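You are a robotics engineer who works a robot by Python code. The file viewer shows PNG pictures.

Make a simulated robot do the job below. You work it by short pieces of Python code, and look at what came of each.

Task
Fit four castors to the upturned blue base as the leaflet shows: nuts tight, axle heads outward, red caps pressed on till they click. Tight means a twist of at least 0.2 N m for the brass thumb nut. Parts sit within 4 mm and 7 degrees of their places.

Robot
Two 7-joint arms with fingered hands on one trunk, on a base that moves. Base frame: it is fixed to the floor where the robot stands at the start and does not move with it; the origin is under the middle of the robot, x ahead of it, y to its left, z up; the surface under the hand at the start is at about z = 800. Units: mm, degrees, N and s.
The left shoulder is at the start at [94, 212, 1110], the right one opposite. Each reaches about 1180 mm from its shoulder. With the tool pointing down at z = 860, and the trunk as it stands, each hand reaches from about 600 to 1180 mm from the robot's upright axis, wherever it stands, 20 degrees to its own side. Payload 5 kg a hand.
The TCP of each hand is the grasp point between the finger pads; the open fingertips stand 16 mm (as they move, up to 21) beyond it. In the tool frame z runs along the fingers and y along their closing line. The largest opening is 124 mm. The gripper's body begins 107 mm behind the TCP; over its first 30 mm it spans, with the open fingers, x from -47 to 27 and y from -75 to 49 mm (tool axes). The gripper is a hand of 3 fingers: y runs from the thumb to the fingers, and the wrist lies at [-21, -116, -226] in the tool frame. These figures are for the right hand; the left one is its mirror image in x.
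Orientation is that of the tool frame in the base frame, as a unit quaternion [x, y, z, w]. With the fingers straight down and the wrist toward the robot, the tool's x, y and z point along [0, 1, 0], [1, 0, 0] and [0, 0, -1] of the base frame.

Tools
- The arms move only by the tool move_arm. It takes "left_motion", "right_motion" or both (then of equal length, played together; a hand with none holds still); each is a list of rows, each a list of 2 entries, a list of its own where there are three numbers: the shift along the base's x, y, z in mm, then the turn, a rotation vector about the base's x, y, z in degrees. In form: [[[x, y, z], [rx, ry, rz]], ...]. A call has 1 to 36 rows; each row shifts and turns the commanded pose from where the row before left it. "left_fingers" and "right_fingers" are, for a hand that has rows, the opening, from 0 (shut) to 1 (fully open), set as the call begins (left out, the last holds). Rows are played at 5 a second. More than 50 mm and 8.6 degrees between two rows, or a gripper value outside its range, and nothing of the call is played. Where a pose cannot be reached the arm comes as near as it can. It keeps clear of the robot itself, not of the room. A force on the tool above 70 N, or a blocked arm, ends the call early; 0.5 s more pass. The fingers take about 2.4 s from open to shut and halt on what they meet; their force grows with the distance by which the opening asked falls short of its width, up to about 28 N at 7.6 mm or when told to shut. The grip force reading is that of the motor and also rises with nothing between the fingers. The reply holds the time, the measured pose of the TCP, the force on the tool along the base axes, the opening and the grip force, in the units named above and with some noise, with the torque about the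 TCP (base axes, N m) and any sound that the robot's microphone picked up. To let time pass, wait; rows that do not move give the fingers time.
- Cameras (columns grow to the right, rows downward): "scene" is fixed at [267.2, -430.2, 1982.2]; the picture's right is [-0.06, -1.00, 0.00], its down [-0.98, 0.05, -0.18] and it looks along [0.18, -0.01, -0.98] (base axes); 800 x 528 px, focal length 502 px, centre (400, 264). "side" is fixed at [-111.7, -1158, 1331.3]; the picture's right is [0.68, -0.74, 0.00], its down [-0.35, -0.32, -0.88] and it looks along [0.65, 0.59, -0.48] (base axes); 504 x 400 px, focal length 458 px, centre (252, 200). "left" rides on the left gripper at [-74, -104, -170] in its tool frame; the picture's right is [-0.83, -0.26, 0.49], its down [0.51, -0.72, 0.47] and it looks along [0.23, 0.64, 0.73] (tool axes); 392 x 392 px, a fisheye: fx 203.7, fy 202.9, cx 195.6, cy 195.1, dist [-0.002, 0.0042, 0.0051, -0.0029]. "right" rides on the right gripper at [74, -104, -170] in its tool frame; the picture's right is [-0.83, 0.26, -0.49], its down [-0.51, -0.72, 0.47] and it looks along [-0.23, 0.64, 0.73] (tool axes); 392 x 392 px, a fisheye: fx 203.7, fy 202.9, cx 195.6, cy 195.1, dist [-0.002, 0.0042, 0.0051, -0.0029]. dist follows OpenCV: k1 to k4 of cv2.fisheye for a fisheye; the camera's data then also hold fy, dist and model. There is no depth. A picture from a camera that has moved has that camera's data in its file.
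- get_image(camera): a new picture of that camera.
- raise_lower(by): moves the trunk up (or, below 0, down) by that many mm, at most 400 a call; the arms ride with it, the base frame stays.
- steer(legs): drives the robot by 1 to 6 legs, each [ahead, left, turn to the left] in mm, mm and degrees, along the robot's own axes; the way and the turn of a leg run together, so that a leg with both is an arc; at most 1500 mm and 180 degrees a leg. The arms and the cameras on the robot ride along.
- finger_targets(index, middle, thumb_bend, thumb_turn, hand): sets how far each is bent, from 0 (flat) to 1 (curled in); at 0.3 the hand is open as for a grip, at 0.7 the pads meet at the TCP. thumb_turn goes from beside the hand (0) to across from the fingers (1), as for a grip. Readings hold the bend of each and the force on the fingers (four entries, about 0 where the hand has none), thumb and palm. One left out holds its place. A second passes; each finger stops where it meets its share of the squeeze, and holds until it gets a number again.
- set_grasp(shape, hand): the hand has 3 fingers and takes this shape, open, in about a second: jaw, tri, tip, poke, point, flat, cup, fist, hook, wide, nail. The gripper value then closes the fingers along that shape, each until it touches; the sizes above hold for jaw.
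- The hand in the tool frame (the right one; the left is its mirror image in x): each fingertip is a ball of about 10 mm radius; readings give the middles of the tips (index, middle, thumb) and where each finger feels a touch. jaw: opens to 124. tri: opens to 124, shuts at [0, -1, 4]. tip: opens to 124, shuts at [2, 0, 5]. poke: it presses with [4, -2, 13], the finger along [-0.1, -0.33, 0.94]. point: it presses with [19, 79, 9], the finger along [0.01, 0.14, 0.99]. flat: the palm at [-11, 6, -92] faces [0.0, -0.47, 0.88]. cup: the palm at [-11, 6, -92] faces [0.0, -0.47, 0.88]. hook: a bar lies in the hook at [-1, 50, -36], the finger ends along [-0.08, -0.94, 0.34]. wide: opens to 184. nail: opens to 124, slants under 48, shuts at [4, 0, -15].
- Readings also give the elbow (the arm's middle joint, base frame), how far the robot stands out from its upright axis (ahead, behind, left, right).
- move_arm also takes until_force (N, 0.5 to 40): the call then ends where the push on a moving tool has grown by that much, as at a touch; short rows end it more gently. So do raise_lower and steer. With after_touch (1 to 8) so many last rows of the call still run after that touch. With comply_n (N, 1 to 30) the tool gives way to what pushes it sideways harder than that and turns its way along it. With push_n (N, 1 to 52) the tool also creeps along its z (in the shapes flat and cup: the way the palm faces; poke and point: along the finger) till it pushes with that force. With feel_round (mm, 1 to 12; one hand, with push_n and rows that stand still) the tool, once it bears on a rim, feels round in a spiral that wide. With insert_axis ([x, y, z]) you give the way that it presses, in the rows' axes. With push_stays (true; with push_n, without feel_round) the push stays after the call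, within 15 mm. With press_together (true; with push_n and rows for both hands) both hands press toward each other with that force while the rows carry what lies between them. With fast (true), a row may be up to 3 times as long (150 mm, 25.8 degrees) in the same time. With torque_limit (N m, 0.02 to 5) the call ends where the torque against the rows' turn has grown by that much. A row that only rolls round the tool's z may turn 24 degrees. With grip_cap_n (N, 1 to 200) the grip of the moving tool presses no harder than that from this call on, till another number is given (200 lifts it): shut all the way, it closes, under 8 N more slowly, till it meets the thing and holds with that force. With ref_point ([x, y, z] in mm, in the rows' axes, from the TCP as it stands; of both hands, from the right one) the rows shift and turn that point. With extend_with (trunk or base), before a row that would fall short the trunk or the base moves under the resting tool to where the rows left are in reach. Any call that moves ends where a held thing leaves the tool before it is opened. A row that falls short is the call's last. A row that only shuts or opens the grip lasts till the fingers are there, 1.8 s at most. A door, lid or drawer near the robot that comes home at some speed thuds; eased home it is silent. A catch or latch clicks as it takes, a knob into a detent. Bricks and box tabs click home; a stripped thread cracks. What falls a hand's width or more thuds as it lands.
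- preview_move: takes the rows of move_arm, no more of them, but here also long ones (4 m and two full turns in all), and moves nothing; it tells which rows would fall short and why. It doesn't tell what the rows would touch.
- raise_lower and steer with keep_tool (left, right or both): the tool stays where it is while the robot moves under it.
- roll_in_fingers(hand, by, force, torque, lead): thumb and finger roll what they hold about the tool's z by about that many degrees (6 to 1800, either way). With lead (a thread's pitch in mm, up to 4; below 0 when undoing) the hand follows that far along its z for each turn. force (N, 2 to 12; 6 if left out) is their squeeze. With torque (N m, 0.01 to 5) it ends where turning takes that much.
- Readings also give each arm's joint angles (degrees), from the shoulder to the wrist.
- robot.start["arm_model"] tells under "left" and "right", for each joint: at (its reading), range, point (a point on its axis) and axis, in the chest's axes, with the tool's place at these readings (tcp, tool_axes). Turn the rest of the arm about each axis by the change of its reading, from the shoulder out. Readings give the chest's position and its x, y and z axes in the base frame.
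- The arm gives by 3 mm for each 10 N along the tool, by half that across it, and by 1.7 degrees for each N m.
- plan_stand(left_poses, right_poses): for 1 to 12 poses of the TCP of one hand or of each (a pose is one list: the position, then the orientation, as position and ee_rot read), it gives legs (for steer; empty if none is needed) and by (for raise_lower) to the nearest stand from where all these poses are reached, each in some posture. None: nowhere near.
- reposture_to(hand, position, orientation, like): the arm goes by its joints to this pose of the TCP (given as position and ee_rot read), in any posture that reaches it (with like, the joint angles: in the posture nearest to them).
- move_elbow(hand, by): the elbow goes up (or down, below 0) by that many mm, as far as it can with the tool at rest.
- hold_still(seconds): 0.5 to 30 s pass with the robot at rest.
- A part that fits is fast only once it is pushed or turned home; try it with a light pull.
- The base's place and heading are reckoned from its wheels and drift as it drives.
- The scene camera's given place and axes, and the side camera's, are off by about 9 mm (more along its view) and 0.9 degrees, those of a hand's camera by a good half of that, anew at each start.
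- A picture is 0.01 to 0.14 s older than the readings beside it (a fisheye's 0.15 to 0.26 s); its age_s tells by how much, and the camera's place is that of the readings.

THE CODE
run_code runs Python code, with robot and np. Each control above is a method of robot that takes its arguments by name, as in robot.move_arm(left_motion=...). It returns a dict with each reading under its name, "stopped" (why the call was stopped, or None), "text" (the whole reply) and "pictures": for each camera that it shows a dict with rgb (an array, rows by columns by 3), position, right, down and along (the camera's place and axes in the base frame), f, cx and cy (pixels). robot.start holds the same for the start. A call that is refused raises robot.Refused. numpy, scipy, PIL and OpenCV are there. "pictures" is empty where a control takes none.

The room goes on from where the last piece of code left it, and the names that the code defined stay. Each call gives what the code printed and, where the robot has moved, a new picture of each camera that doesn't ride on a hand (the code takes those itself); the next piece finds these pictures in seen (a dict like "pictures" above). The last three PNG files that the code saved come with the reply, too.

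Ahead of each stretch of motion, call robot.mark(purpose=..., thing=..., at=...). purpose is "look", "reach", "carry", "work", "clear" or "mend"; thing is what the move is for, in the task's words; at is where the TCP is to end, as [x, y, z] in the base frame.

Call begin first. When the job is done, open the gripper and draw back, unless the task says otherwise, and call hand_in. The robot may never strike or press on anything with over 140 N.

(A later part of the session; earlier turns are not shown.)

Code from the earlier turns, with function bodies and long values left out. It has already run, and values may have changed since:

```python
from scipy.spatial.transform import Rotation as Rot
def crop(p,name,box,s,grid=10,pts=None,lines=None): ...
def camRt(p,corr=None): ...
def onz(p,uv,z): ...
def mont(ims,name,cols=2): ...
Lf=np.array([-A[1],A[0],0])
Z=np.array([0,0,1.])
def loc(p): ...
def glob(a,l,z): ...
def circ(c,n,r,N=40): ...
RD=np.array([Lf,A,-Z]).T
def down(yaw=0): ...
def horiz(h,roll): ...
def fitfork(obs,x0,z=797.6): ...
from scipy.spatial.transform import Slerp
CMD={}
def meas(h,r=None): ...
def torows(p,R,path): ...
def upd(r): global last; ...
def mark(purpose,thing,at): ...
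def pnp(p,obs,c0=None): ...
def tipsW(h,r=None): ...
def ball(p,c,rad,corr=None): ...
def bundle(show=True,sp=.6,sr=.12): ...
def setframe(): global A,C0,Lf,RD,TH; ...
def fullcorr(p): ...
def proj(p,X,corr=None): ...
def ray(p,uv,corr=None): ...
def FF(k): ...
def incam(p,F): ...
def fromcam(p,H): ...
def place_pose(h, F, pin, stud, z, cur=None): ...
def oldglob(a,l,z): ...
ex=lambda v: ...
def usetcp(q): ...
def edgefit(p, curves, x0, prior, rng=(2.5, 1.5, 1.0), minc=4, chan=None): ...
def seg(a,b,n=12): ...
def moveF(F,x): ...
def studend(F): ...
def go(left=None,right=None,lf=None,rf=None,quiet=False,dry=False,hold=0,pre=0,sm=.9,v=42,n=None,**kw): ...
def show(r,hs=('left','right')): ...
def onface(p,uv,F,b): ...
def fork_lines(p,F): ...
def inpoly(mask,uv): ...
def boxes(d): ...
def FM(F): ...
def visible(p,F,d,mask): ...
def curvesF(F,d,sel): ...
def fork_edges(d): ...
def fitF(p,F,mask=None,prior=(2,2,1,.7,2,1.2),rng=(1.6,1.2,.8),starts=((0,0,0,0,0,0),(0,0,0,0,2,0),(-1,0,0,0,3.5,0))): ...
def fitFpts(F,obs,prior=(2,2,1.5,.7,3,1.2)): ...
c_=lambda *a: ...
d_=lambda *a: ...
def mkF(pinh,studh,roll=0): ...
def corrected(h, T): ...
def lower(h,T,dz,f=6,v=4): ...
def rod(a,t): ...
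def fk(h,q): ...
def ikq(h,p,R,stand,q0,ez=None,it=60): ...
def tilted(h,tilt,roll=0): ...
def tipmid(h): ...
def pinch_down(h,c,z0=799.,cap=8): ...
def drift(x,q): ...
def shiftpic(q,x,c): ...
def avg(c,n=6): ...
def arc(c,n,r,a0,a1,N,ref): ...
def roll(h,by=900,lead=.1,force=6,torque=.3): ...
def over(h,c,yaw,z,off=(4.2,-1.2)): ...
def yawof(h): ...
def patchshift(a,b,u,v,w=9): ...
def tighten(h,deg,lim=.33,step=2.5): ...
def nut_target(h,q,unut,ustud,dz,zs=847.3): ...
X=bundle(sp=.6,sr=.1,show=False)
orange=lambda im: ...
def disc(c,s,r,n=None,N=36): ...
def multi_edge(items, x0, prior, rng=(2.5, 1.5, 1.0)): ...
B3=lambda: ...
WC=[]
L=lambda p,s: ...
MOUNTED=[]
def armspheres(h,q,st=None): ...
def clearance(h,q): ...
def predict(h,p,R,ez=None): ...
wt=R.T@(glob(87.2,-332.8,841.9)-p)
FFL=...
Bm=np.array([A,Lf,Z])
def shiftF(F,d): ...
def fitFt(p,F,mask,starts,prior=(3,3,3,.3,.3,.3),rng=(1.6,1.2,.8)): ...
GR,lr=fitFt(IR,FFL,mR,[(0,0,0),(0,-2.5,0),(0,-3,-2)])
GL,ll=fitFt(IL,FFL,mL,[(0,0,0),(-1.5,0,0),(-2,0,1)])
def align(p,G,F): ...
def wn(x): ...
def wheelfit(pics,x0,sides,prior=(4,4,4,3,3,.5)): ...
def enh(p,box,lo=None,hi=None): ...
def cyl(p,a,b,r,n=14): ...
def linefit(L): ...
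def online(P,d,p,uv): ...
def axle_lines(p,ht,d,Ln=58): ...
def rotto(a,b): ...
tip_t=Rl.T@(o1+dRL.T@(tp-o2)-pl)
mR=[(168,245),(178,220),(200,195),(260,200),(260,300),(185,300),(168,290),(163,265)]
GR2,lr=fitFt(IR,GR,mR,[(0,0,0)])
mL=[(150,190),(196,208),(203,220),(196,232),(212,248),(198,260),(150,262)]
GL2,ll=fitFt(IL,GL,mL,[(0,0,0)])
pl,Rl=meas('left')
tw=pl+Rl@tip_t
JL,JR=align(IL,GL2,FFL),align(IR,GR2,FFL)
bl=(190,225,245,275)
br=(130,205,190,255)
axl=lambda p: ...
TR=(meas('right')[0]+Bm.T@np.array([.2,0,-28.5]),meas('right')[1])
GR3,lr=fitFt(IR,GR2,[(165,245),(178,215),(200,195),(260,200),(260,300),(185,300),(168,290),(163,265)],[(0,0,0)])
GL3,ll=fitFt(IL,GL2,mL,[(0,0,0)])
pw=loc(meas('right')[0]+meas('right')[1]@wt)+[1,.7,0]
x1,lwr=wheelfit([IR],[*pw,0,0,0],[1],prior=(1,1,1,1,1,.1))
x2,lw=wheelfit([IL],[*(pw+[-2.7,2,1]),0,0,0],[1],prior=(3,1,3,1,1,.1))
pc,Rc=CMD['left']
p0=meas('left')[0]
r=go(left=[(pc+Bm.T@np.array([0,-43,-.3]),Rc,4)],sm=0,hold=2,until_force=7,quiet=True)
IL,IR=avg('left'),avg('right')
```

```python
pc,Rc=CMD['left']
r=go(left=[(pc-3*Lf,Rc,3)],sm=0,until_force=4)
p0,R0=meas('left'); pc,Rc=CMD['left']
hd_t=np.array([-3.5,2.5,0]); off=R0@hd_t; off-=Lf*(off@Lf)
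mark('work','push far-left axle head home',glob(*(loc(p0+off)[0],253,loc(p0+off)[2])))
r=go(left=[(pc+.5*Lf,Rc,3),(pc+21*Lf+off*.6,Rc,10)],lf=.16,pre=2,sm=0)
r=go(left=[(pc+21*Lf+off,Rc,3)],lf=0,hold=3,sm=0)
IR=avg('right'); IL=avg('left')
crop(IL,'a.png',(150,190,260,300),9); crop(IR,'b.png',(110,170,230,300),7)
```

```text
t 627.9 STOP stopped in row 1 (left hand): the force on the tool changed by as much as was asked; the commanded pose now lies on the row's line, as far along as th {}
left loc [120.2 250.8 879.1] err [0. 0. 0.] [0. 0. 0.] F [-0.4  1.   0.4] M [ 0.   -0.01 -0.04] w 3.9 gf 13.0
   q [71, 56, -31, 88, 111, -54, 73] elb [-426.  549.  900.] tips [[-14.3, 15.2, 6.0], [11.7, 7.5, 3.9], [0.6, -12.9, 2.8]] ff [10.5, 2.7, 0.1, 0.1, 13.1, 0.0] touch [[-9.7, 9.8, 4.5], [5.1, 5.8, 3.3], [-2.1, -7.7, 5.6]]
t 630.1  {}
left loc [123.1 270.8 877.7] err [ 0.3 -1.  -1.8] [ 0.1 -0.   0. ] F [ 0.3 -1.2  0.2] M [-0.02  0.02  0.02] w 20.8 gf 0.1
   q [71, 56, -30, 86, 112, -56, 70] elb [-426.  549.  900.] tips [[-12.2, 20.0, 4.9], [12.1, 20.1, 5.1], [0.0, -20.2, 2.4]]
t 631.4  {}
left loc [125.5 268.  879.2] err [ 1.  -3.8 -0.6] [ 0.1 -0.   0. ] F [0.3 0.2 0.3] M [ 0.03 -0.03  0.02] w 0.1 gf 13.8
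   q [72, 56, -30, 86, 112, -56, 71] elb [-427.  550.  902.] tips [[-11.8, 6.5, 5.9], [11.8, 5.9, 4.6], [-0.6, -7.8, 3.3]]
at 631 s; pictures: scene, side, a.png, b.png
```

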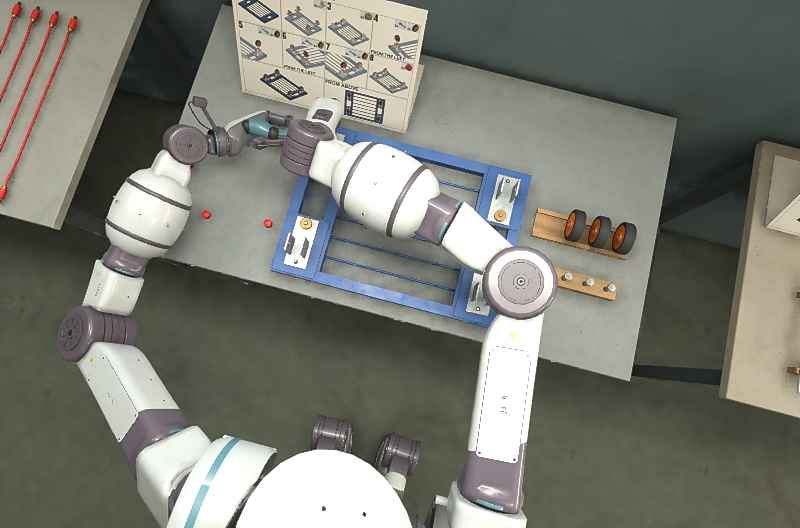

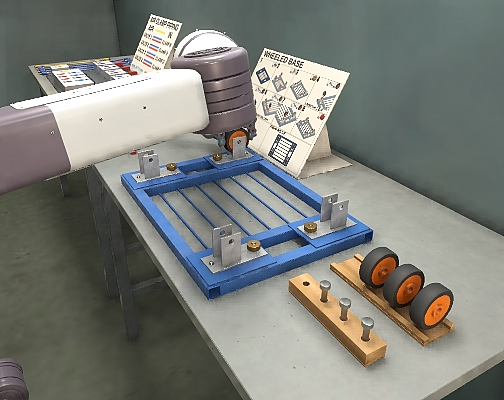

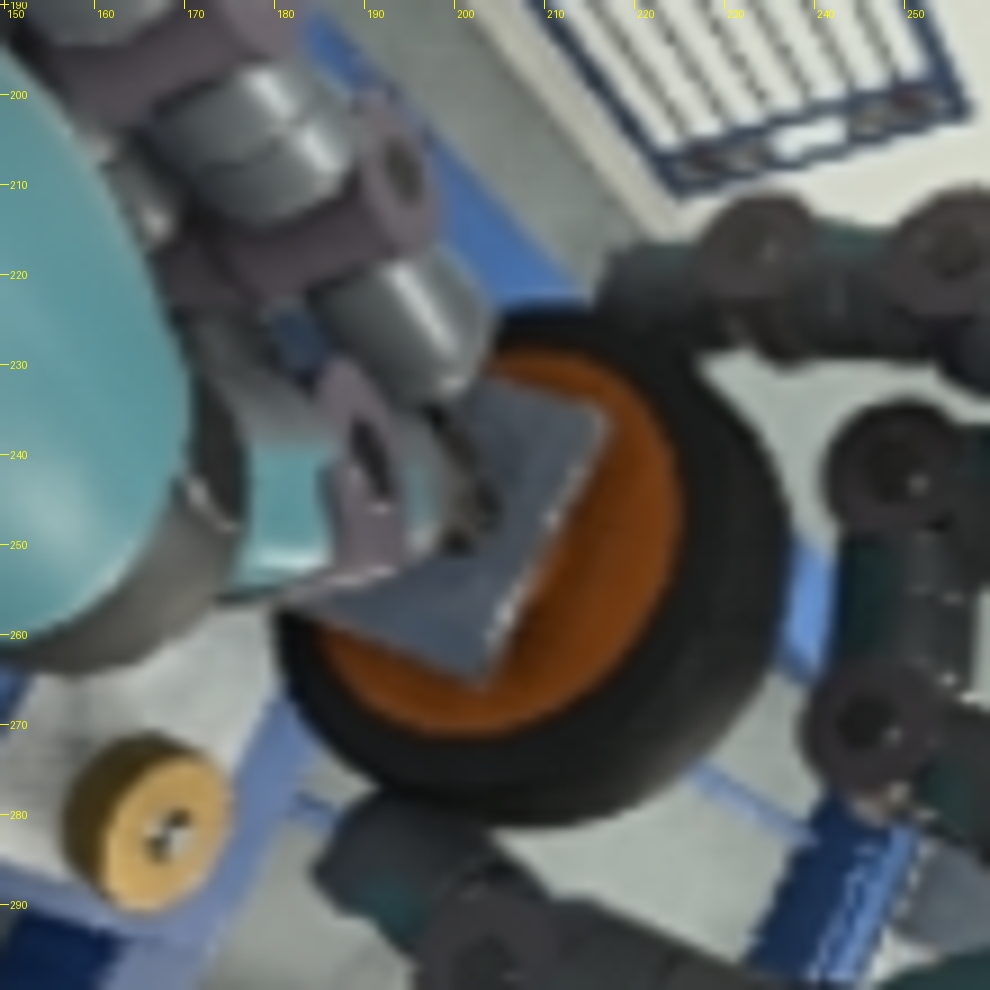

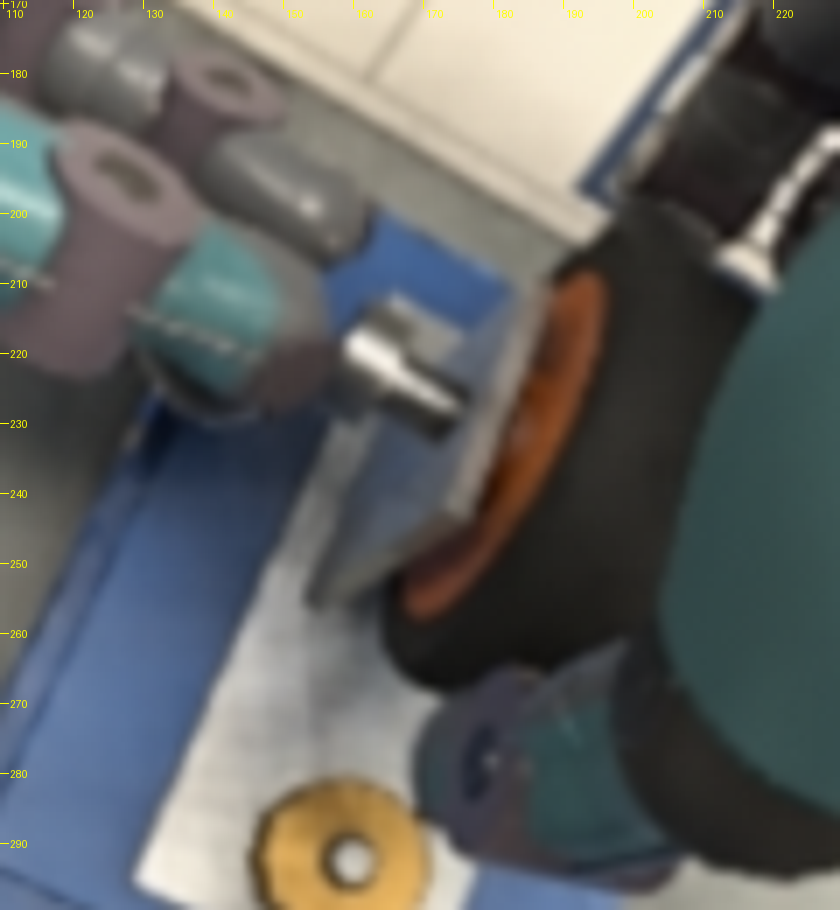

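```python
pc,Rc=CMD['left']; p0=meas('left')[0]
r=go(left=[(pc-24*Lf,Rc,3)],sm=0,until_force=8,quiet=True); show(r)
print('moved',Bm@(meas('left')[0]-p0))
IR=avg('right'); SD=avg('side')
c2=proj(SD,glob(125,215,880)[None])[0].astype(int)
crop(IR,'b.png',(110,170,230,300),7); crop(SD,'a.png',(c2[0]-30,c2[1]-25,c2[0]+30,c2[1]+25),14)
```

```text
t 633.6 STOP stopped in row 8 (left hand): the force on the tool changed by as much as was asked; the commanded pose now lies on the row's line, as far along as th {}
left loc [124.7 254.4 880.1] err [0. 0. 0.] [0. 0. 0.] F [-0.8  4.3 -0.5] M [ 0.04 -0.03 -0.05] w 0.1 gf 11.3
   q [72, 55, -30, 87, 110, -55, 72] elb [-424.  545.  897.] tips [[-11.6, 5.5, 5.3], [12.7, 3.3, 4.1], [-0.1, -6.8, 2.8]] ff [0.0, 7.8, 0.0, 0.1, 0.0, 0.1] touch [None, [7.4, -1.5, 9.1], None]
right loc [127.  212.1 886.1] err [-0.5  1.2 -0.3] [-0.1 -0.2  0.4] F [ 0.2 -0.2 -1.2] M [ 0.03 -0.02  0.02] w 73.5 gf 15.0
   q [130, 0, -98, 76, 61, -76, 81] elb [-141. -226. 1154.] tips [[0.9, 39.7, 4.3], [-12.3, -8.3, -69.3], [0.5, -48.0, 3.9]] ff [15.0, 0.0, 0.0, 0.0, 15.0, 0.0] touch [[0.9, 34.0, 6.2], None, [0.1, -39.6, 2.8]]
moved [ -0.84 -13.62   0.9 ]
at 634 s; pictures: scene, side, b.png, a.png
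```

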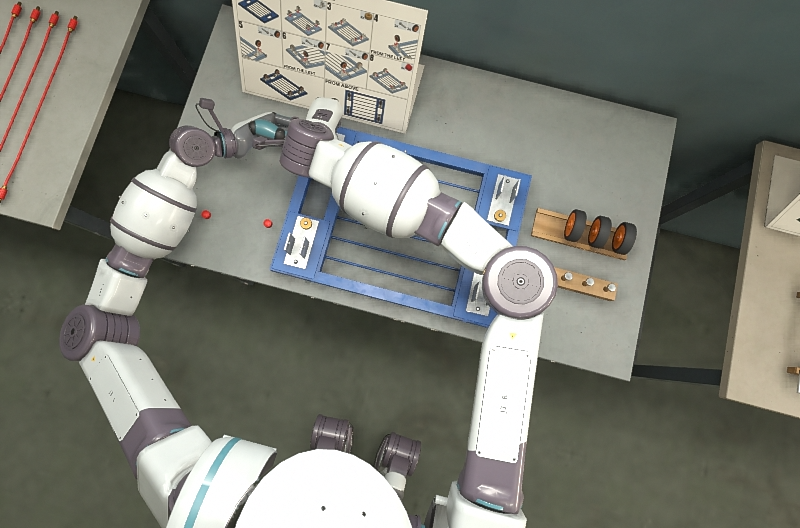

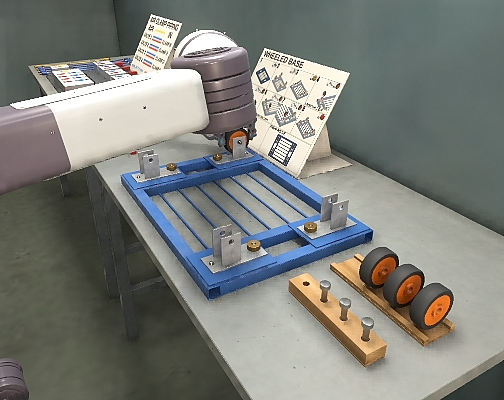

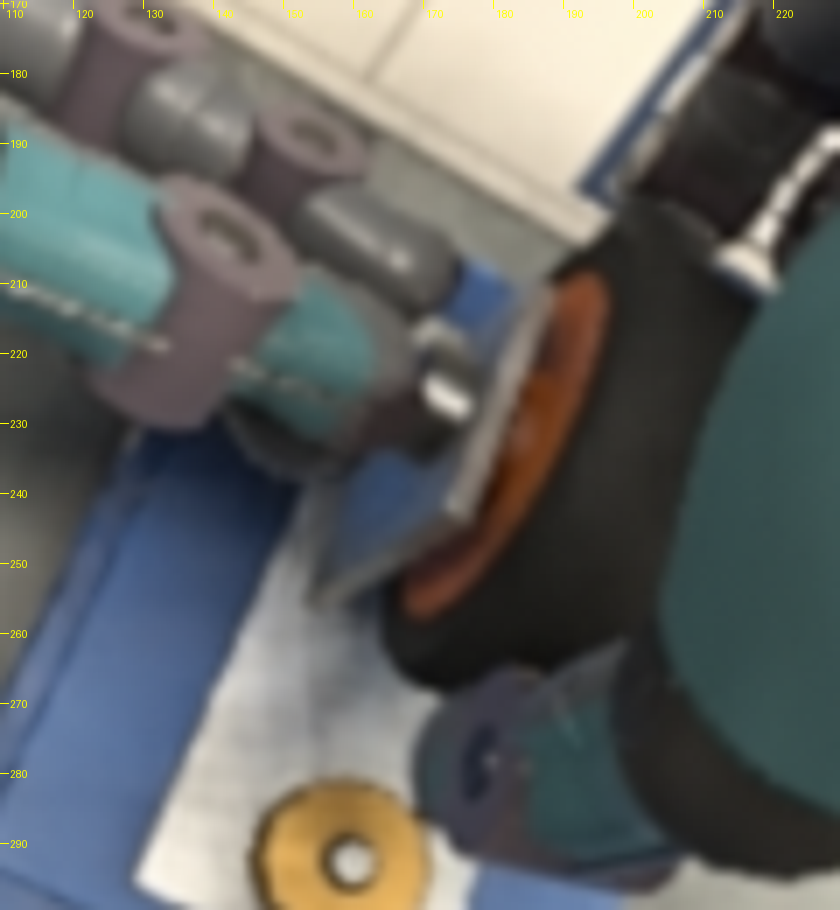

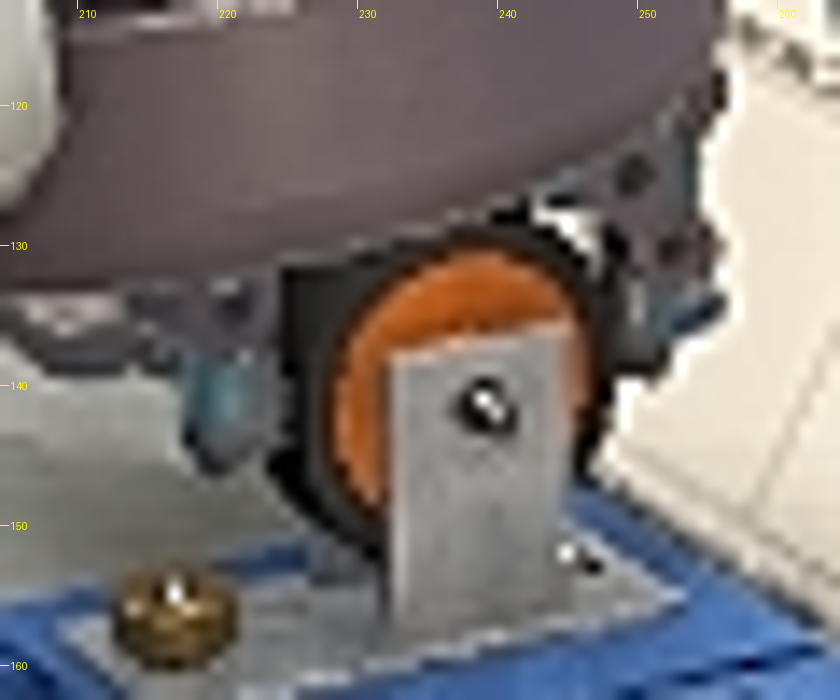

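```python
MOUNTED.append('FL')
for k in('ax2','ax3','ax4'): print(k,loc(X[k]))
def tiltY(R,t): return R@Rot.from_rotvec([0,np.radians(t),0]).as_matrix()
TA=22
RA=tiltY(down(-20),-TA); print('axle dir in tool',RA.T@(-Z), 'z',Bm@RA[:,2])
RI=tiltY(horiz('right',45),-TA); print('ins axes',(Bm@RI).round(2), RI.T@Lf)
RI=tiltY(horiz('right',-45),-TA); print('ins axes',(Bm@RI).round(2), RI.T@Lf)
for ez in(1150,1050,950):
    print(ez,'pick',predict('right',X['ax2'],RA,ez))
    print(ez,'wheel',predict('left',WC[1]+7*Z,RD,ez))
```

```text
ax2 [ -35.39 -394.67  858.08]
ax3 [ -35.36 -444.43  857.84]
ax4 [ -35.48 -494.31  858.07]
axle dir in tool [0.37 0.   0.93] z [-0.13 -0.35 -0.93]
ins axes [[ 0.66  0.71 -0.26]
 [ 0.37 -0.    0.93]
 [ 0.66 -0.71 -0.26]] [ 0.37 -0.    0.93]
ins axes [[-0.66  0.71  0.26]
 [ 0.37 -0.    0.93]
 [ 0.66  0.71 -0.26]] [ 0.37 -0.    0.93]
1150 pick (0, [138.0, 61.0, -110.0, 124.0, 50.0, -94.0, 77.0], [-359.0, -660.0, 1158.0], [(141, 'NR', 9), (177, 'axles', 9), (179, 'NR', 8)])
1150 wheel (0, [129.0, -10.0, -100.0, 69.0, 60.0, -76.0, 86.0], [-153.0, 51.0, 1136.0], [(131, 'NR', 6), (135, 'NR', 7), (144, 'NR', 5)])
1050 pick (0, [114.0, 62.0, -83.0, 124.0, 44.0, -103.0, 69.0], [-366.0, -664.0, 1070.0], [(141, 'NR', 9), (168, 'NR', 8), (177, 'axles', 9)])
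1050 wheel (0, [118.0, -9.0, -85.0, 69.0, 45.0, -85.0, 78.0], [-155.0, 54.0, 1056.0], [(99, 'NR', 6), (106, 'NR', 5), (112, 'NR', 7)])
950 pick (0, [95.0, 59.0, -59.0, 124.0, 36.0, -110.0, 60.0], [-371.0, -651.0, 990.0], [(141, 'NR', 9), (147, 'table', 5), (148, 'table', 6)])
950 wheel (0, [108.0, -11.0, -72.0, 69.0, 30.0, -92.0, 70.0], [-172.0, 40.0, 986.0], [(70, 'NR', 5), (70, 'NR', 6), (82, 'base', 2)])
at 634 s; pictures: none, as the robot has not moved
```

```python
for ax in('ax2','ax3'):
  for yw in(-60,-40,-20,0,20,40):
    print(ax,yw,predict('right',X[ax],tiltY(down(yw),-TA),1150))
for roll in(35,45,60):
    RI=tiltY(horiz('right',roll),-TA)
    for ez in(1150,1000): print(roll,ez,predict('right',glob(125,-295,879.5),RI,ez), predict('right',glob(125,-550,980),RI,ez)[:3])
for ez in(1150,1000): print('left at FR',predict('left',glob(125,-215,886),RD,ez))
print(robot.start['arm_model']['right'])
```

```text
ax2 -60 (0, [145.0, 49.0, -121.0, 111.0, 73.0, -106.0, 111.0], [-293.0, -597.0, 1212.0], [(145, 'NR', 9), (172, 'NR', 8), (173, 'axles', 9)])
ax2 -40 (0, [142.0, 55.0, -115.0, 118.0, 60.0, -102.0, 94.0], [-321.0, -628.0, 1185.0], [(136, 'NR', 9), (171, 'NR', 8), (172, 'axles', 9)])
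ax2 -20 (0, [138.0, 61.0, -110.0, 124.0, 50.0, -94.0, 77.0], [-359.0, -660.0, 1158.0], [(141, 'NR', 9), (177, 'axles', 9), (179, 'NR', 8)])
ax2 0 (0, [139.0, 67.0, -111.0, 127.0, 46.0, -80.0, 60.0], [-404.0, -686.0, 1150.0], [(154, 'NR', 9), (185, 'axles', 9), (198, 'base', 9)])
ax2 20 (0, [143.0, 73.0, -116.0, 128.0, 48.0, -63.0, 40.0], [-450.0, -706.0, 1150.0], [(179, 'NR', 9), (192, 'axles', 9), (208, 'table', 9)])
ax2 40 (0, [146.0, 78.0, -118.0, 126.0, 59.0, -48.0, 14.0], [-486.0, -718.0, 1144.0], [(192, 'axles', 9), (208, 'table', 9), (209, 'NR', 9)])
ax3 -60 (0, [145.0, 54.0, -121.0, 111.0, 69.0, -106.0, 106.0], [-323.0, -626.0, 1200.0], [(158, 'NR', 9), (165, 'axles', 9), (172, 'w1', 9)])
ax3 -40 (0, [142.0, 60.0, -115.0, 118.0, 57.0, -100.0, 89.0], [-355.0, -655.0, 1174.0], [(151, 'NR', 9), (167, 'axles', 9), (191, 'w1', 9)])
ax3 -20 (0, [138.0, 67.0, -111.0, 123.0, 49.0, -91.0, 72.0], [-398.0, -683.0, 1151.0], [(161, 'NR', 9), (175, 'axles', 9), (202, 'base', 9)])
ax3 0 (0, [142.0, 72.0, -115.0, 126.0, 46.0, -75.0, 55.0], [-444.0, -704.0, 1150.0], [(181, 'NR', 9), (185, 'axles', 9), (208, 'table', 9)])
ax3 20 (0, [146.0, 78.0, -118.0, 126.0, 50.0, -60.0, 34.0], [-489.0, -719.0, 1143.0], [(192, 'axles', 9), (208, 'table', 9), (211, 'NR', 9)])
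ax3 40 (0, [147.0, 82.0, -119.0, 123.0, 64.0, -47.0, 5.0], [-521.0, -727.0, 1132.0], [(191, 'axles', 9), (208, 'table', 9), (211, 'table', 7)])
35 1150 (0, [127.0, 59.0, -107.0, 83.0, 146.0, -44.0, 37.0], [-339.0, -649.0, 1112.0], [(67, 'w3', 9), (77, 'w2', 9), (95, 'w3', 8)]) (0, [126.0, 63.0, -94.0, 54.0, 146.0, -77.0, 27.0], [-363.0, -665.0, 1115.0])
35 1000 (0, [99.0, 58.0, -64.0, 83.0, 119.0, -56.0, 51.0], [-356.0, -644.0, 1000.0], [(67, 'w3', 9), (75, 'axles', 7), (77, 'w2', 9)]) (0, [98.0, 56.0, -36.0, 54.0, 112.0, -90.0, 38.0], [-347.0, -640.0, 1008.0])
45 1150 (0, [128.0, 56.0, -107.0, 79.0, 145.0, -52.0, 45.0], [-322.0, -636.0, 1115.0], [(75, 'w3', 9), (85, 'w2', 9), (98, 'w3', 8)]) (0, [127.0, 59.0, -95.0, 48.0, 144.0, -85.0, 34.0], [-338.0, -648.0, 1119.0])
45 1000 (0, [100.0, 55.0, -64.0, 79.0, 119.0, -64.0, 58.0], [-338.0, -631.0, 1000.0], [(75, 'w3', 9), (76, 'axles', 6), (80, 'axles', 7)]) (0, [104.0, 54.0, -44.0, 48.0, 112.0, -96.0, 42.0], [-325.0, -630.0, 1030.0])
60 1150 (0, [127.0, 52.0, -106.0, 71.0, 145.0, -65.0, 56.0], [-296.0, -615.0, 1111.0], [(80, 'w3', 9), (89, 'w2', 9), (99, 'w3', 8)]) (0, [128.0, 52.0, -98.0, 35.0, 143.0, -98.0, 41.0], [-291.0, -609.0, 1124.0])
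60 1000 (0, [102.0, 51.0, -64.0, 71.0, 120.0, -77.0, 67.0], [-309.0, -608.0, 1000.0], [(72, 'w3', 7), (74, 'axles', 6), (80, 'w3', 9)]) (0, [115.0, 50.0, -60.0, 35.0, 116.0, -105.0, 47.0], [-286.0, -603.0, 1072.0])
left at FR (0, [130.0, 11.0, -97.0, 86.0, 59.0, -76.0, 81.0], [-143.0, 221.0, 1150.0], [(186, 'NL', 2), (188, 'FR', 9), (196, 'NR', 9)])
left at FR (0, [111.0, 9.0, -72.0, 86.0, 40.0, -92.0, 68.0], [-151.0, 206.0, 1008.0], [(45, 'NL', 2), (101, 'NL', 3), (104, 'base', 2)])
{'at': [25.54, 73.3, 60.55, 128.28, 88.8, -107.11, 24.54], 'range': [[-66.0, 170.0], [-23.0, 147.0], [-147.0, 147.0], [2.0, 144.0], [-164.0, 164.0], [-115.0, 115.0], [-172.0, 172.0]], 'point': [[20.0, -128.0, 0.0], [20.0, -211.7, 0.0], [37.8, -349.2, -37.2], [82.3, -678.9, -89.4], [86.1, -655.4, 54.4], [82.9, -536.3, 330.0], [135.2, -536.3, 313.0]], 'axis': [[0.0, -1.0, 0.0], [-0.9023, 0.0, -0.4312], [0.1239, -0.9578, -0.2594], [-0.9887, -0.1413, 0.0495], [-0.0108, 0.3968, 0.9178], [0.1287, -0.9097, 0.3948], [0.9509, 0.0002, -0.3095]], 'slides': [False, False, False, False, False, False, False], 'tcp': [307.0, -514.9, 211.6], 'tool_axes': [[-0.0002, 1.0, 0.0], [0.8194, 0.0001, 0.5732], [0.5732, 0.0001, -0.8194]]}
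at 634 s; pictures: none, as the robot has not moved
```

```python
mark('clear','far-left wheel',glob(127,212,960))
r=upd(robot.finger_targets(index=.42,thumb_bend=.39,hand='right')); show(r,('right',))
CMD['left']=meas('left'); CMD['right']=meas('right')
pl,Rl=CMD['left']; pr,Rr=CMD['right']
r=go(left=[(pl+32*Lf+5*Z,Rl,14)],right=[(pr+62*Z,Rr,22)],sm=0,quiet=True)
RA=tiltY(down(0),-TA); mid=Slerp([0,1],Rot.from_matrix([Rl,RD]))(.5).as_matrix()
dA=np.array([np.sin(np.radians(TA)),0,np.cos(np.radians(TA))])
TAX=X['ax2']-3.5*Z-RA@np.array([1,0,4.5]); print(loc(TAX))
mark('reach','axle 2',TAX)
r=go(left=[(glob(110,300,985),mid),(glob(100,20,1000),RD)],right=[(glob(110,150,985),Rr),(glob(-25,-345,960),RA),(TAX+35*Z,RA,20)],rf=.27,hold=2)
IR=avg('right')
def axle_up(p,top): return [proj(p,c) for c in [circ(top,Z,9),circ(top-7*Z,Z,9)]+cyl(p,top-7*Z,top-30*Z,5)]
crop(IR,'b.png',(130,170,290,330),6,lines=sum([axle_up(IR,X[k]) for k in('ax2','ax3','ax4')],[]))
```

```text
t 634.9  {}
right loc [126.8 212.2 886.8] err [-0.7  1.3  0.4] [-0.1 -0.2  0.4] F [ 0.2 -0.  -0.1] M [-0.02  0.03  0.  ] w 97.2 gf 0.1
   q [131, 0, -98, 76, 61, -76, 81] elb [-139. -225. 1154.] tips [[7.6, 53.2, 4.9], [-12.3, -8.3, -69.3], [-4.4, -58.5, 2.9]]
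[ -35.39 -393.91  859.13]
t 641.4  {}
left loc [101.4  19.5 997.7] err [ 1.4 -0.5 -2.3] [ 0.3 -0.2 -0.2] F [-0.1 -0.5 -0.2] M [0.01 0.03 0.  ] w 0.1 gf 14.3
   q [114, 33, -62, 104, 52, -96, 58] elb [-205.  405. 1053.] tips [[-11.7, 3.7, 4.2], [13.5, 3.1, 4.0], [-0.1, -6.2, 3.3]]
right loc [ -35.5 -395.   894.2] err [-0.1 -1.1  0.1] [ 0.1  0.1 -0.1] F [-0.  -0.2 -0.3] M [ 0.02 -0.05 -0.01] w 32.4 gf 0.0
   q [140, 68, -108, 128, 50, -82, 57] elb [-406. -690. 1158.] tips [[1.4, 27.1, 4.9], [-13.9, -3.7, -57.0], [0.3, -27.8, 2.7]]
at 641 s; pictures: scene, side, b.png
```

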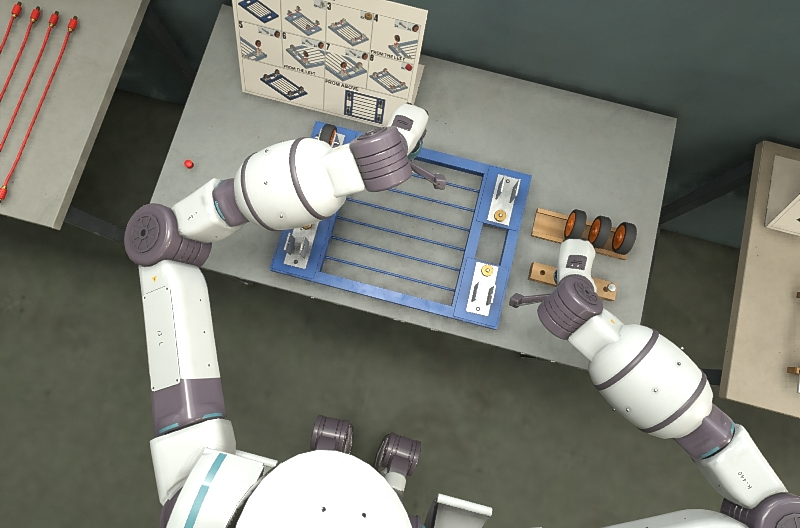

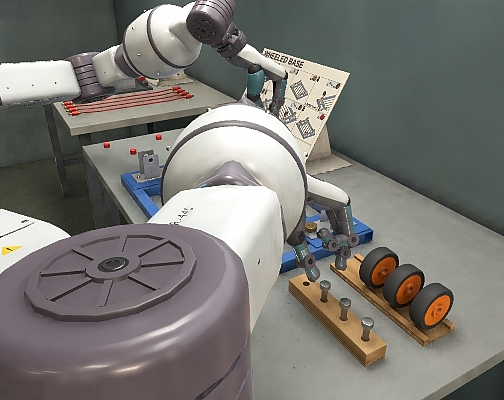

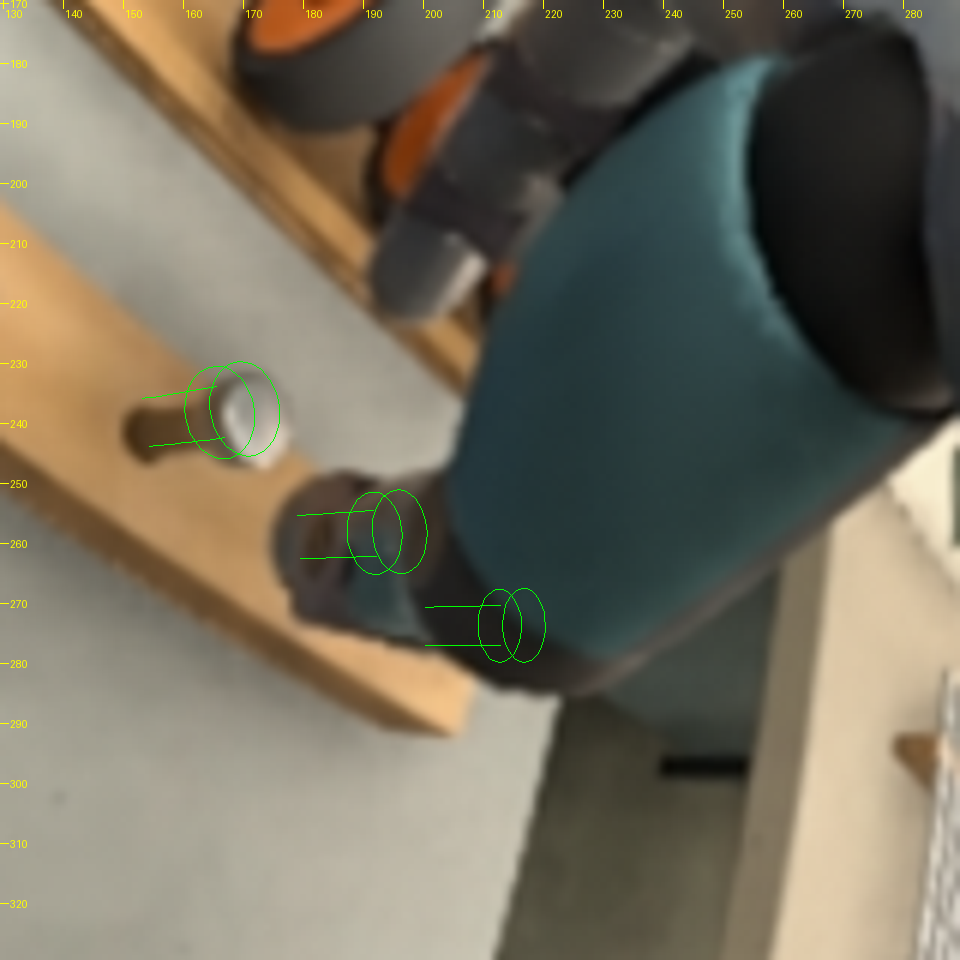

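```python
IL=avg('left'); SD=avg('side')
br=(145,222,190,256)
top=onz(IR,(172,239.3),858); print(loc(top))
tb=lambda p:[proj(p,circ(t,camRt(p,fullcorr(p))[1]-t,10)) for t in (IR['tips'][0],IR['tips'][2])]
crop(enh(IR,br,30,220),'a.png',br,22,grid=5,lines=axle_up(IR,top))
c=proj(IL,top[None])[0].astype(int); c2=proj(SD,top[None])[0].astype(int); print(c,c2)
mont([crop(IL,None,(c[0]-30,c[1]-30,c[0]+30,c[1]+30),13,lines=axle_up(IL,top)+tb(IL)),crop(SD,None,(c2[0]-30,c2[1]-35,c2[0]+30,c2[1]+25),13,lines=axle_up(SD,top)+tb(SD))],'b.png')
crop(IR,'c.png',(145,190,230,285),10,lines=tb(IR))
```

```text
[ -35.76 -397.65  858.  ]
[458 191] [325 284]
at 641 s; pictures: a.png, b.png, c.png
```

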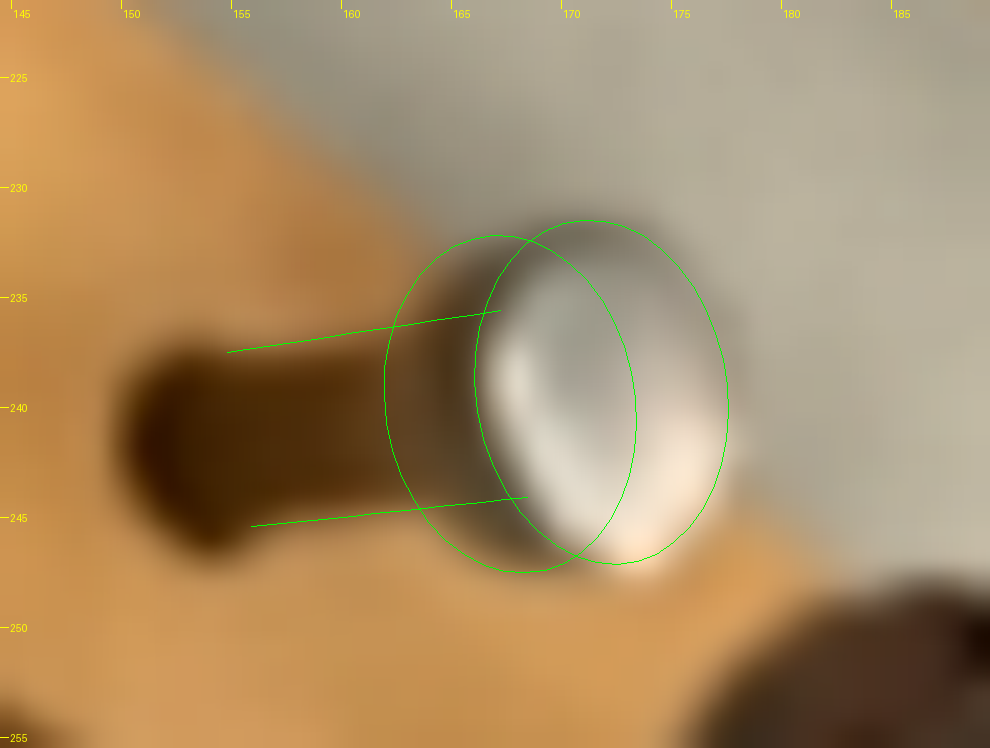

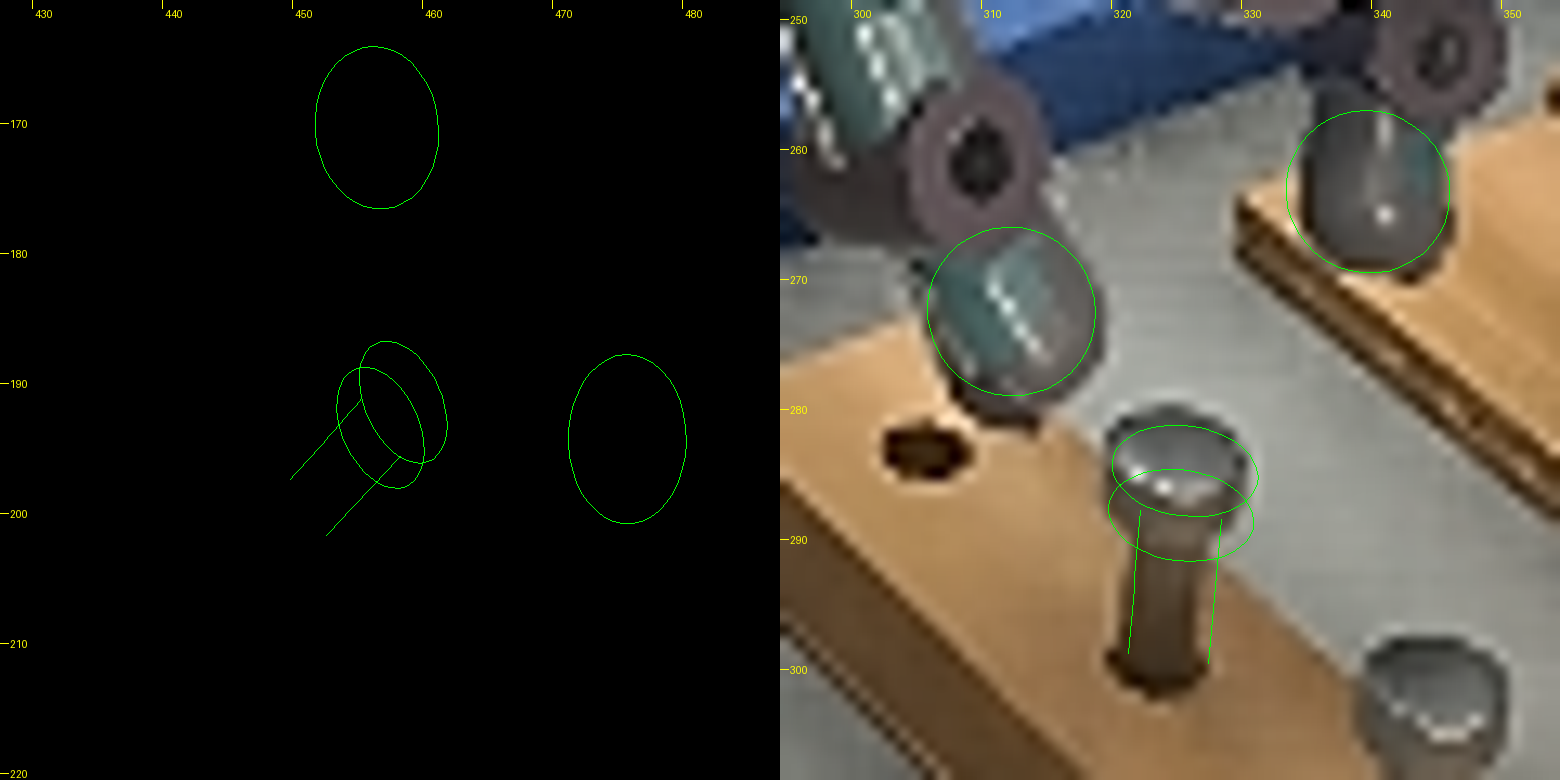

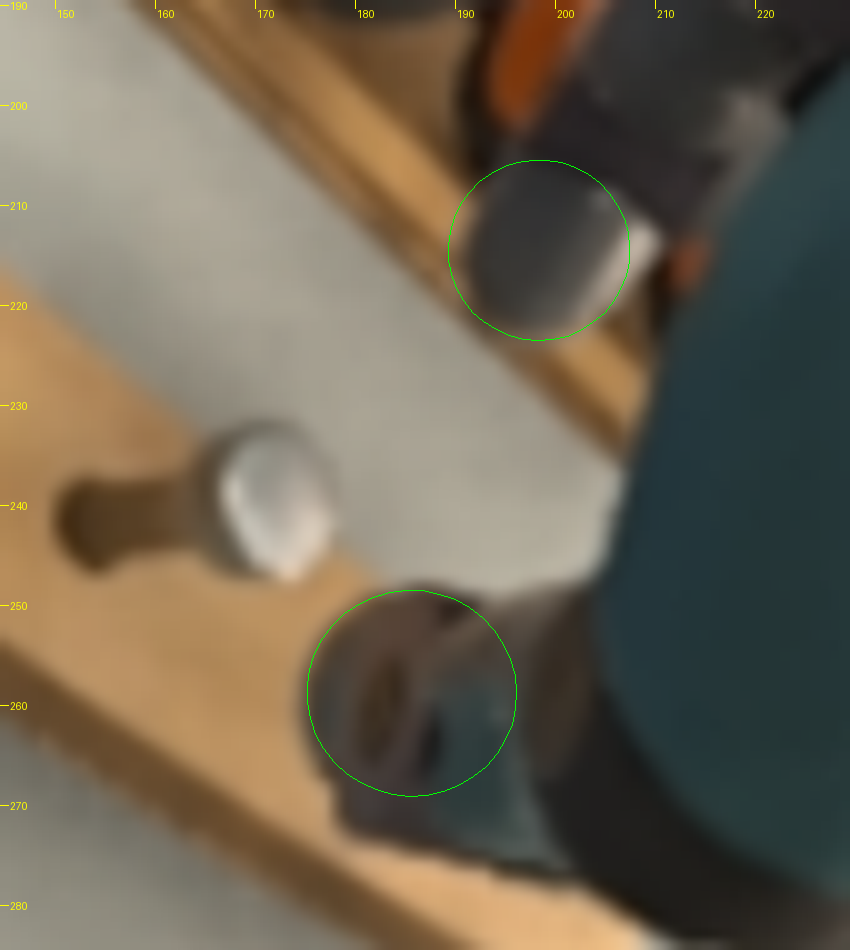

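```python
top=glob(-36.6,-396.2,859.8); TAX=top-3.5*Z-RA@np.array([.85,0,4])
mark('reach','axle 2',TAX)
c=corrected('right',(TAX,RA))
r=go(right=[(c[0]+15*Z,c[1],12),(c[0],c[1],6)],hold=2,sm=0)
print('err',Bm@(meas('right')[0]-TAX))
IR=avg('right')
crop(IR,'c.png',(145,190,230,285),10,lines=axle_up(IR,top))
```

```text
t 642.8  {}
right loc [ -37.5 -395.1  860.7] err [-1.  -0.7  0.4] [ 0.2  0.2 -0.2] F [-0.1 -0.1  0.3] M [ 0.02  0.01 -0.02] w 32.4 gf 0.0
   q [137, 68, -109, 128, 46, -80, 59] elb [-402. -689. 1146.] tips [[1.4, 27.1, 4.9], [-13.9, -3.7, -57.0], [0.3, -27.8, 2.7]]
err [-0.87  0.37  0.37]
at 643 s; pictures: scene, side, c.png
```

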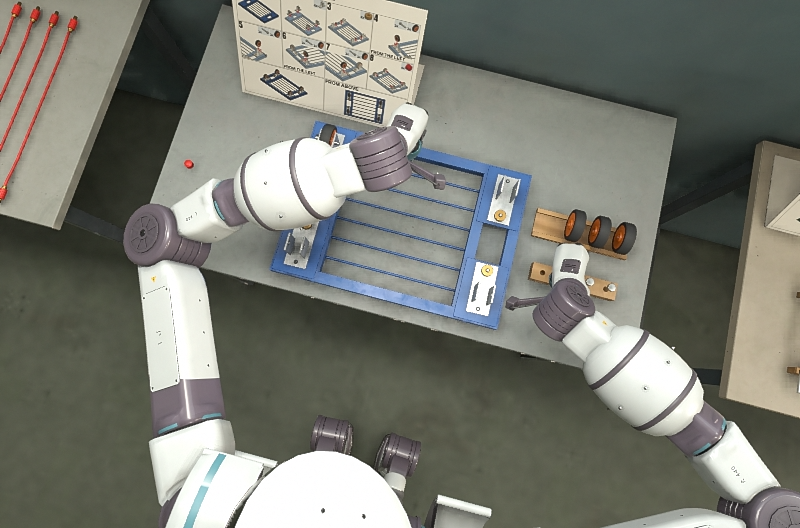

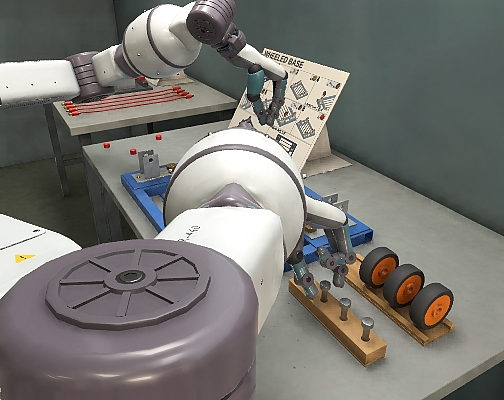

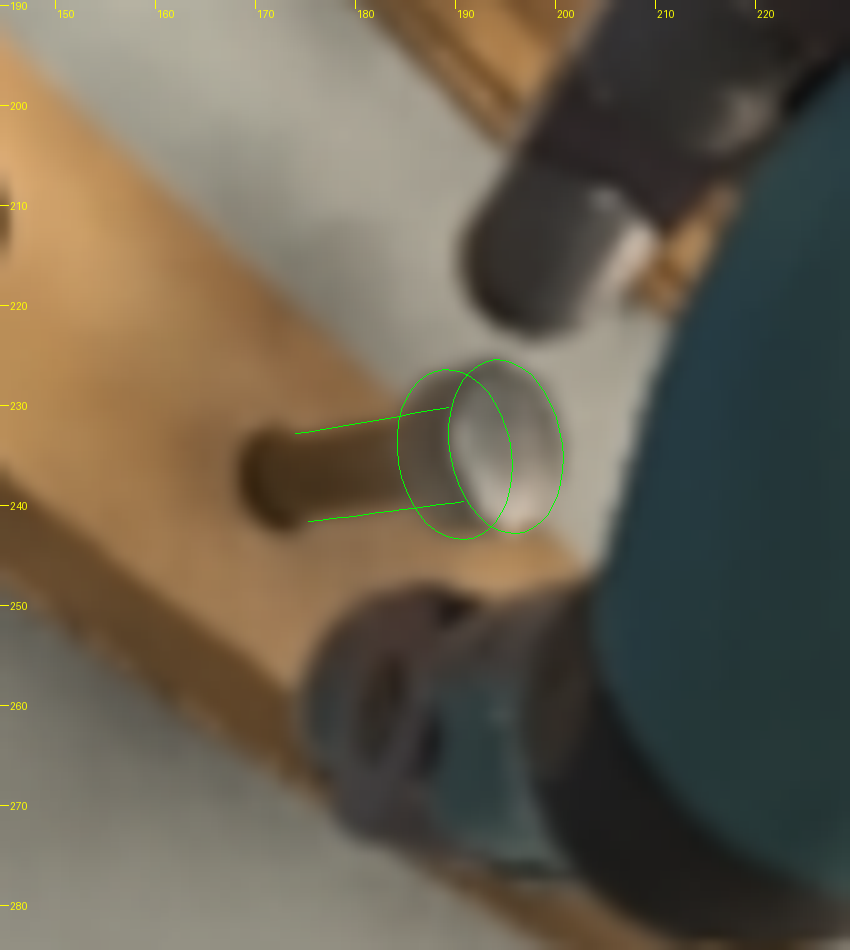

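```python
r=go(right=[CMD['right']],rf=0,hold=4,sm=0,grip_cap_n=16)
IR=avg('right'); SD=avg('side'); c2=proj(SD,top[None])[0].astype(int)
mont([crop(IR,None,(160,200,220,270),12,lines=axle_up(IR,top)),crop(SD,None,(c2[0]-25,c2[1]-30,c2[0]+25,c2[1]+28),14)],'c.png')
```

```text
t 645.2  {}
right loc [ -35.8 -395.7  858.7] err [ 0.7 -1.3 -1.6] [ 0.3 -0.  -0.1] F [ 0.6 -0.2  0.1] M [-0.    0.01  0.04] w 12.7 gf 15.8
   q [137, 68, -109, 128, 46, -80, 59] elb [-402. -689. 1146.] tips [[3.5, 13.9, 5.0], [-12.8, -3.1, -69.6], [-0.3, -17.7, 3.1]] ff [14.7, 0.1, 0.0, 0.0, 13.5, 0.0] touch [[2.8, 6.2, 5.0], None, [0.6, -10.4, 2.4]]
at 645 s; pictures: scene, side, c.png
```

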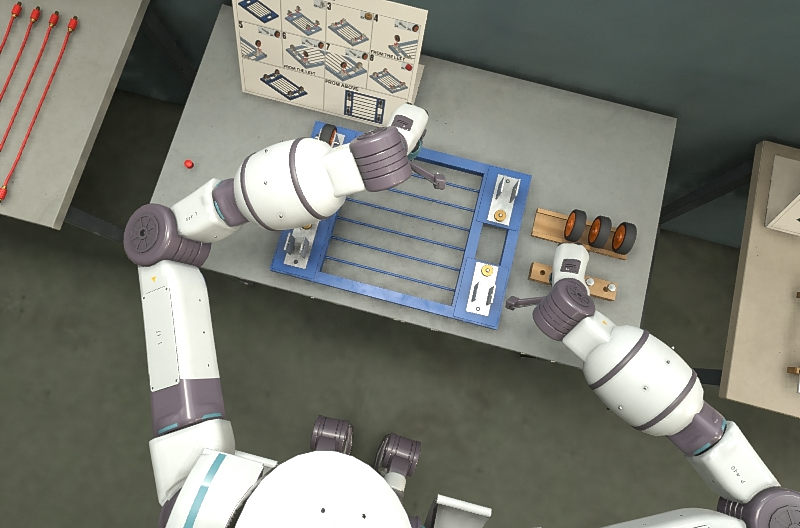

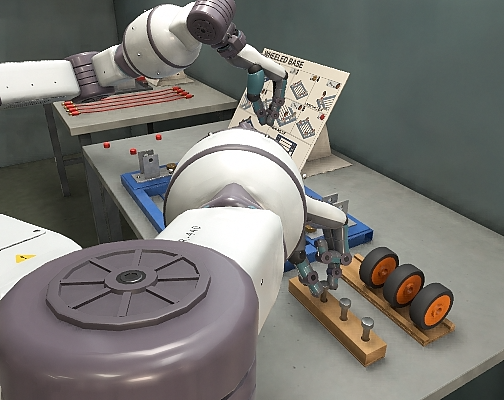

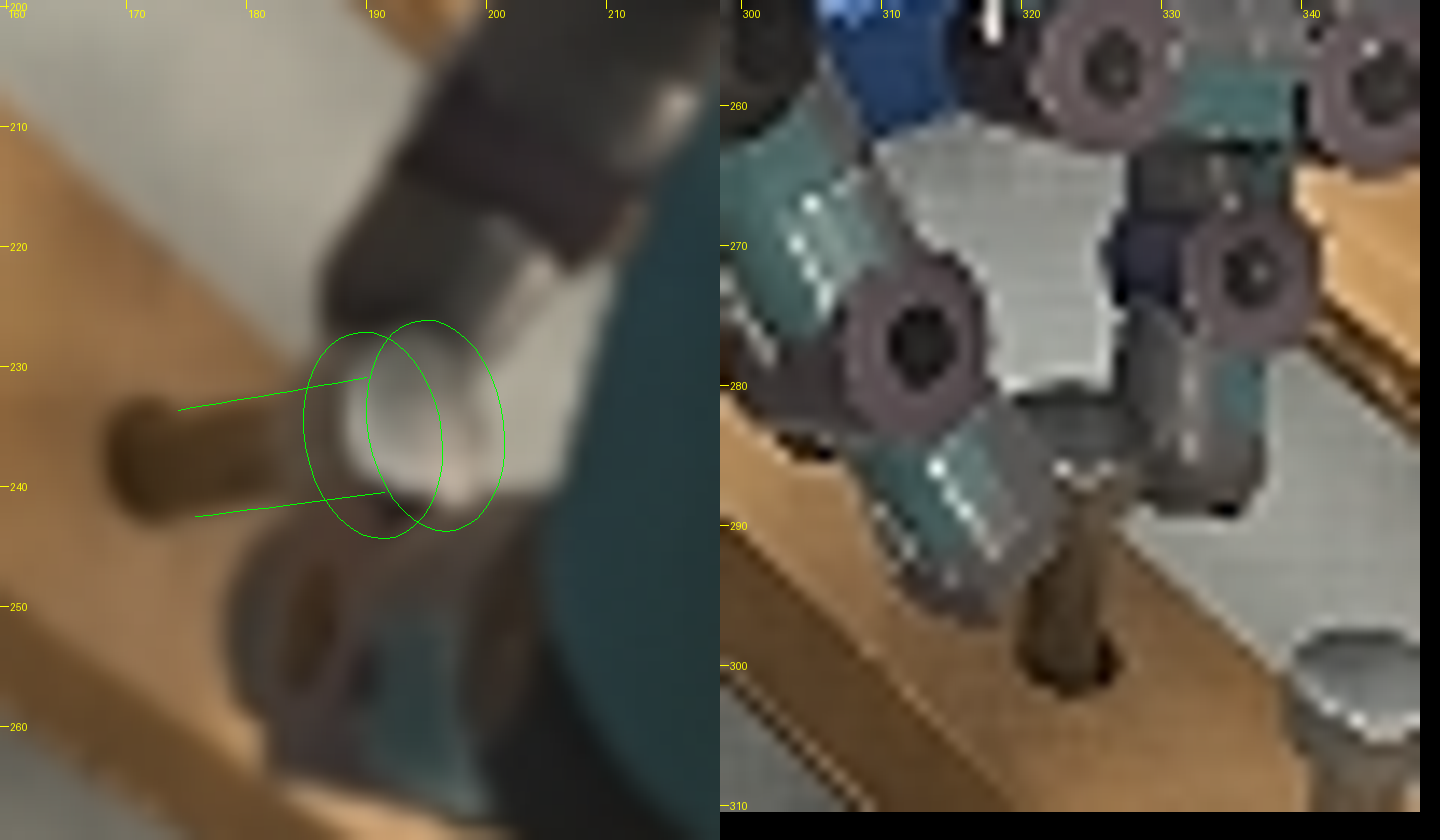

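```python
SS=avg('scene')
for uv,z in [((757,141),800),((722,400),800),((767,226),800),((775,158),800),((775,158),1060),((799,180),1060),((676,118),800)]: print(uv,loc(onz(SS,uv,z)))
crop(SS,'a.png',(640,90,800,330),5)
RI=tiltY(horiz('right',45),-TA); RW=Slerp([0,1],Rot.from_matrix([RA,RI]))(.6).as_matrix()
pw=glob(110,-590,965); print(loc(pw+RW@np.array([-21,-116,-226])),loc(pw+RW@np.array([74,-104,-170])),loc(pw+RW@dA*58),predict('right',pw,RW))
```

```text
(757, 141) [ 434.67 -804.36  800.  ]
(722, 400) [-212.7  -813.04  800.  ]
(767, 226) [ 222.89 -858.36  800.  ]
(775, 158) [ 401.82 -854.31  800.  ]
(775, 158) [ 247.54 -676.67 1060.  ]
(799, 180) [ 215.22 -727.69 1060.  ]
(676, 118) [ 441.87 -596.81  800.  ]
[  72.22 -708.63 1187.42] [  99.63 -601.65 1177.01] [ 100.91 -543.48  931.57] (0, [133.0, 63.0, -93.0, 62.0, 111.0, -79.0, 23.0], [-367.0, -668.0, 1147.0], [(283, 'axles', 6), (291, 'w3', 7), (292, 'axles', 5)])
at 645 s; pictures: a.png
```

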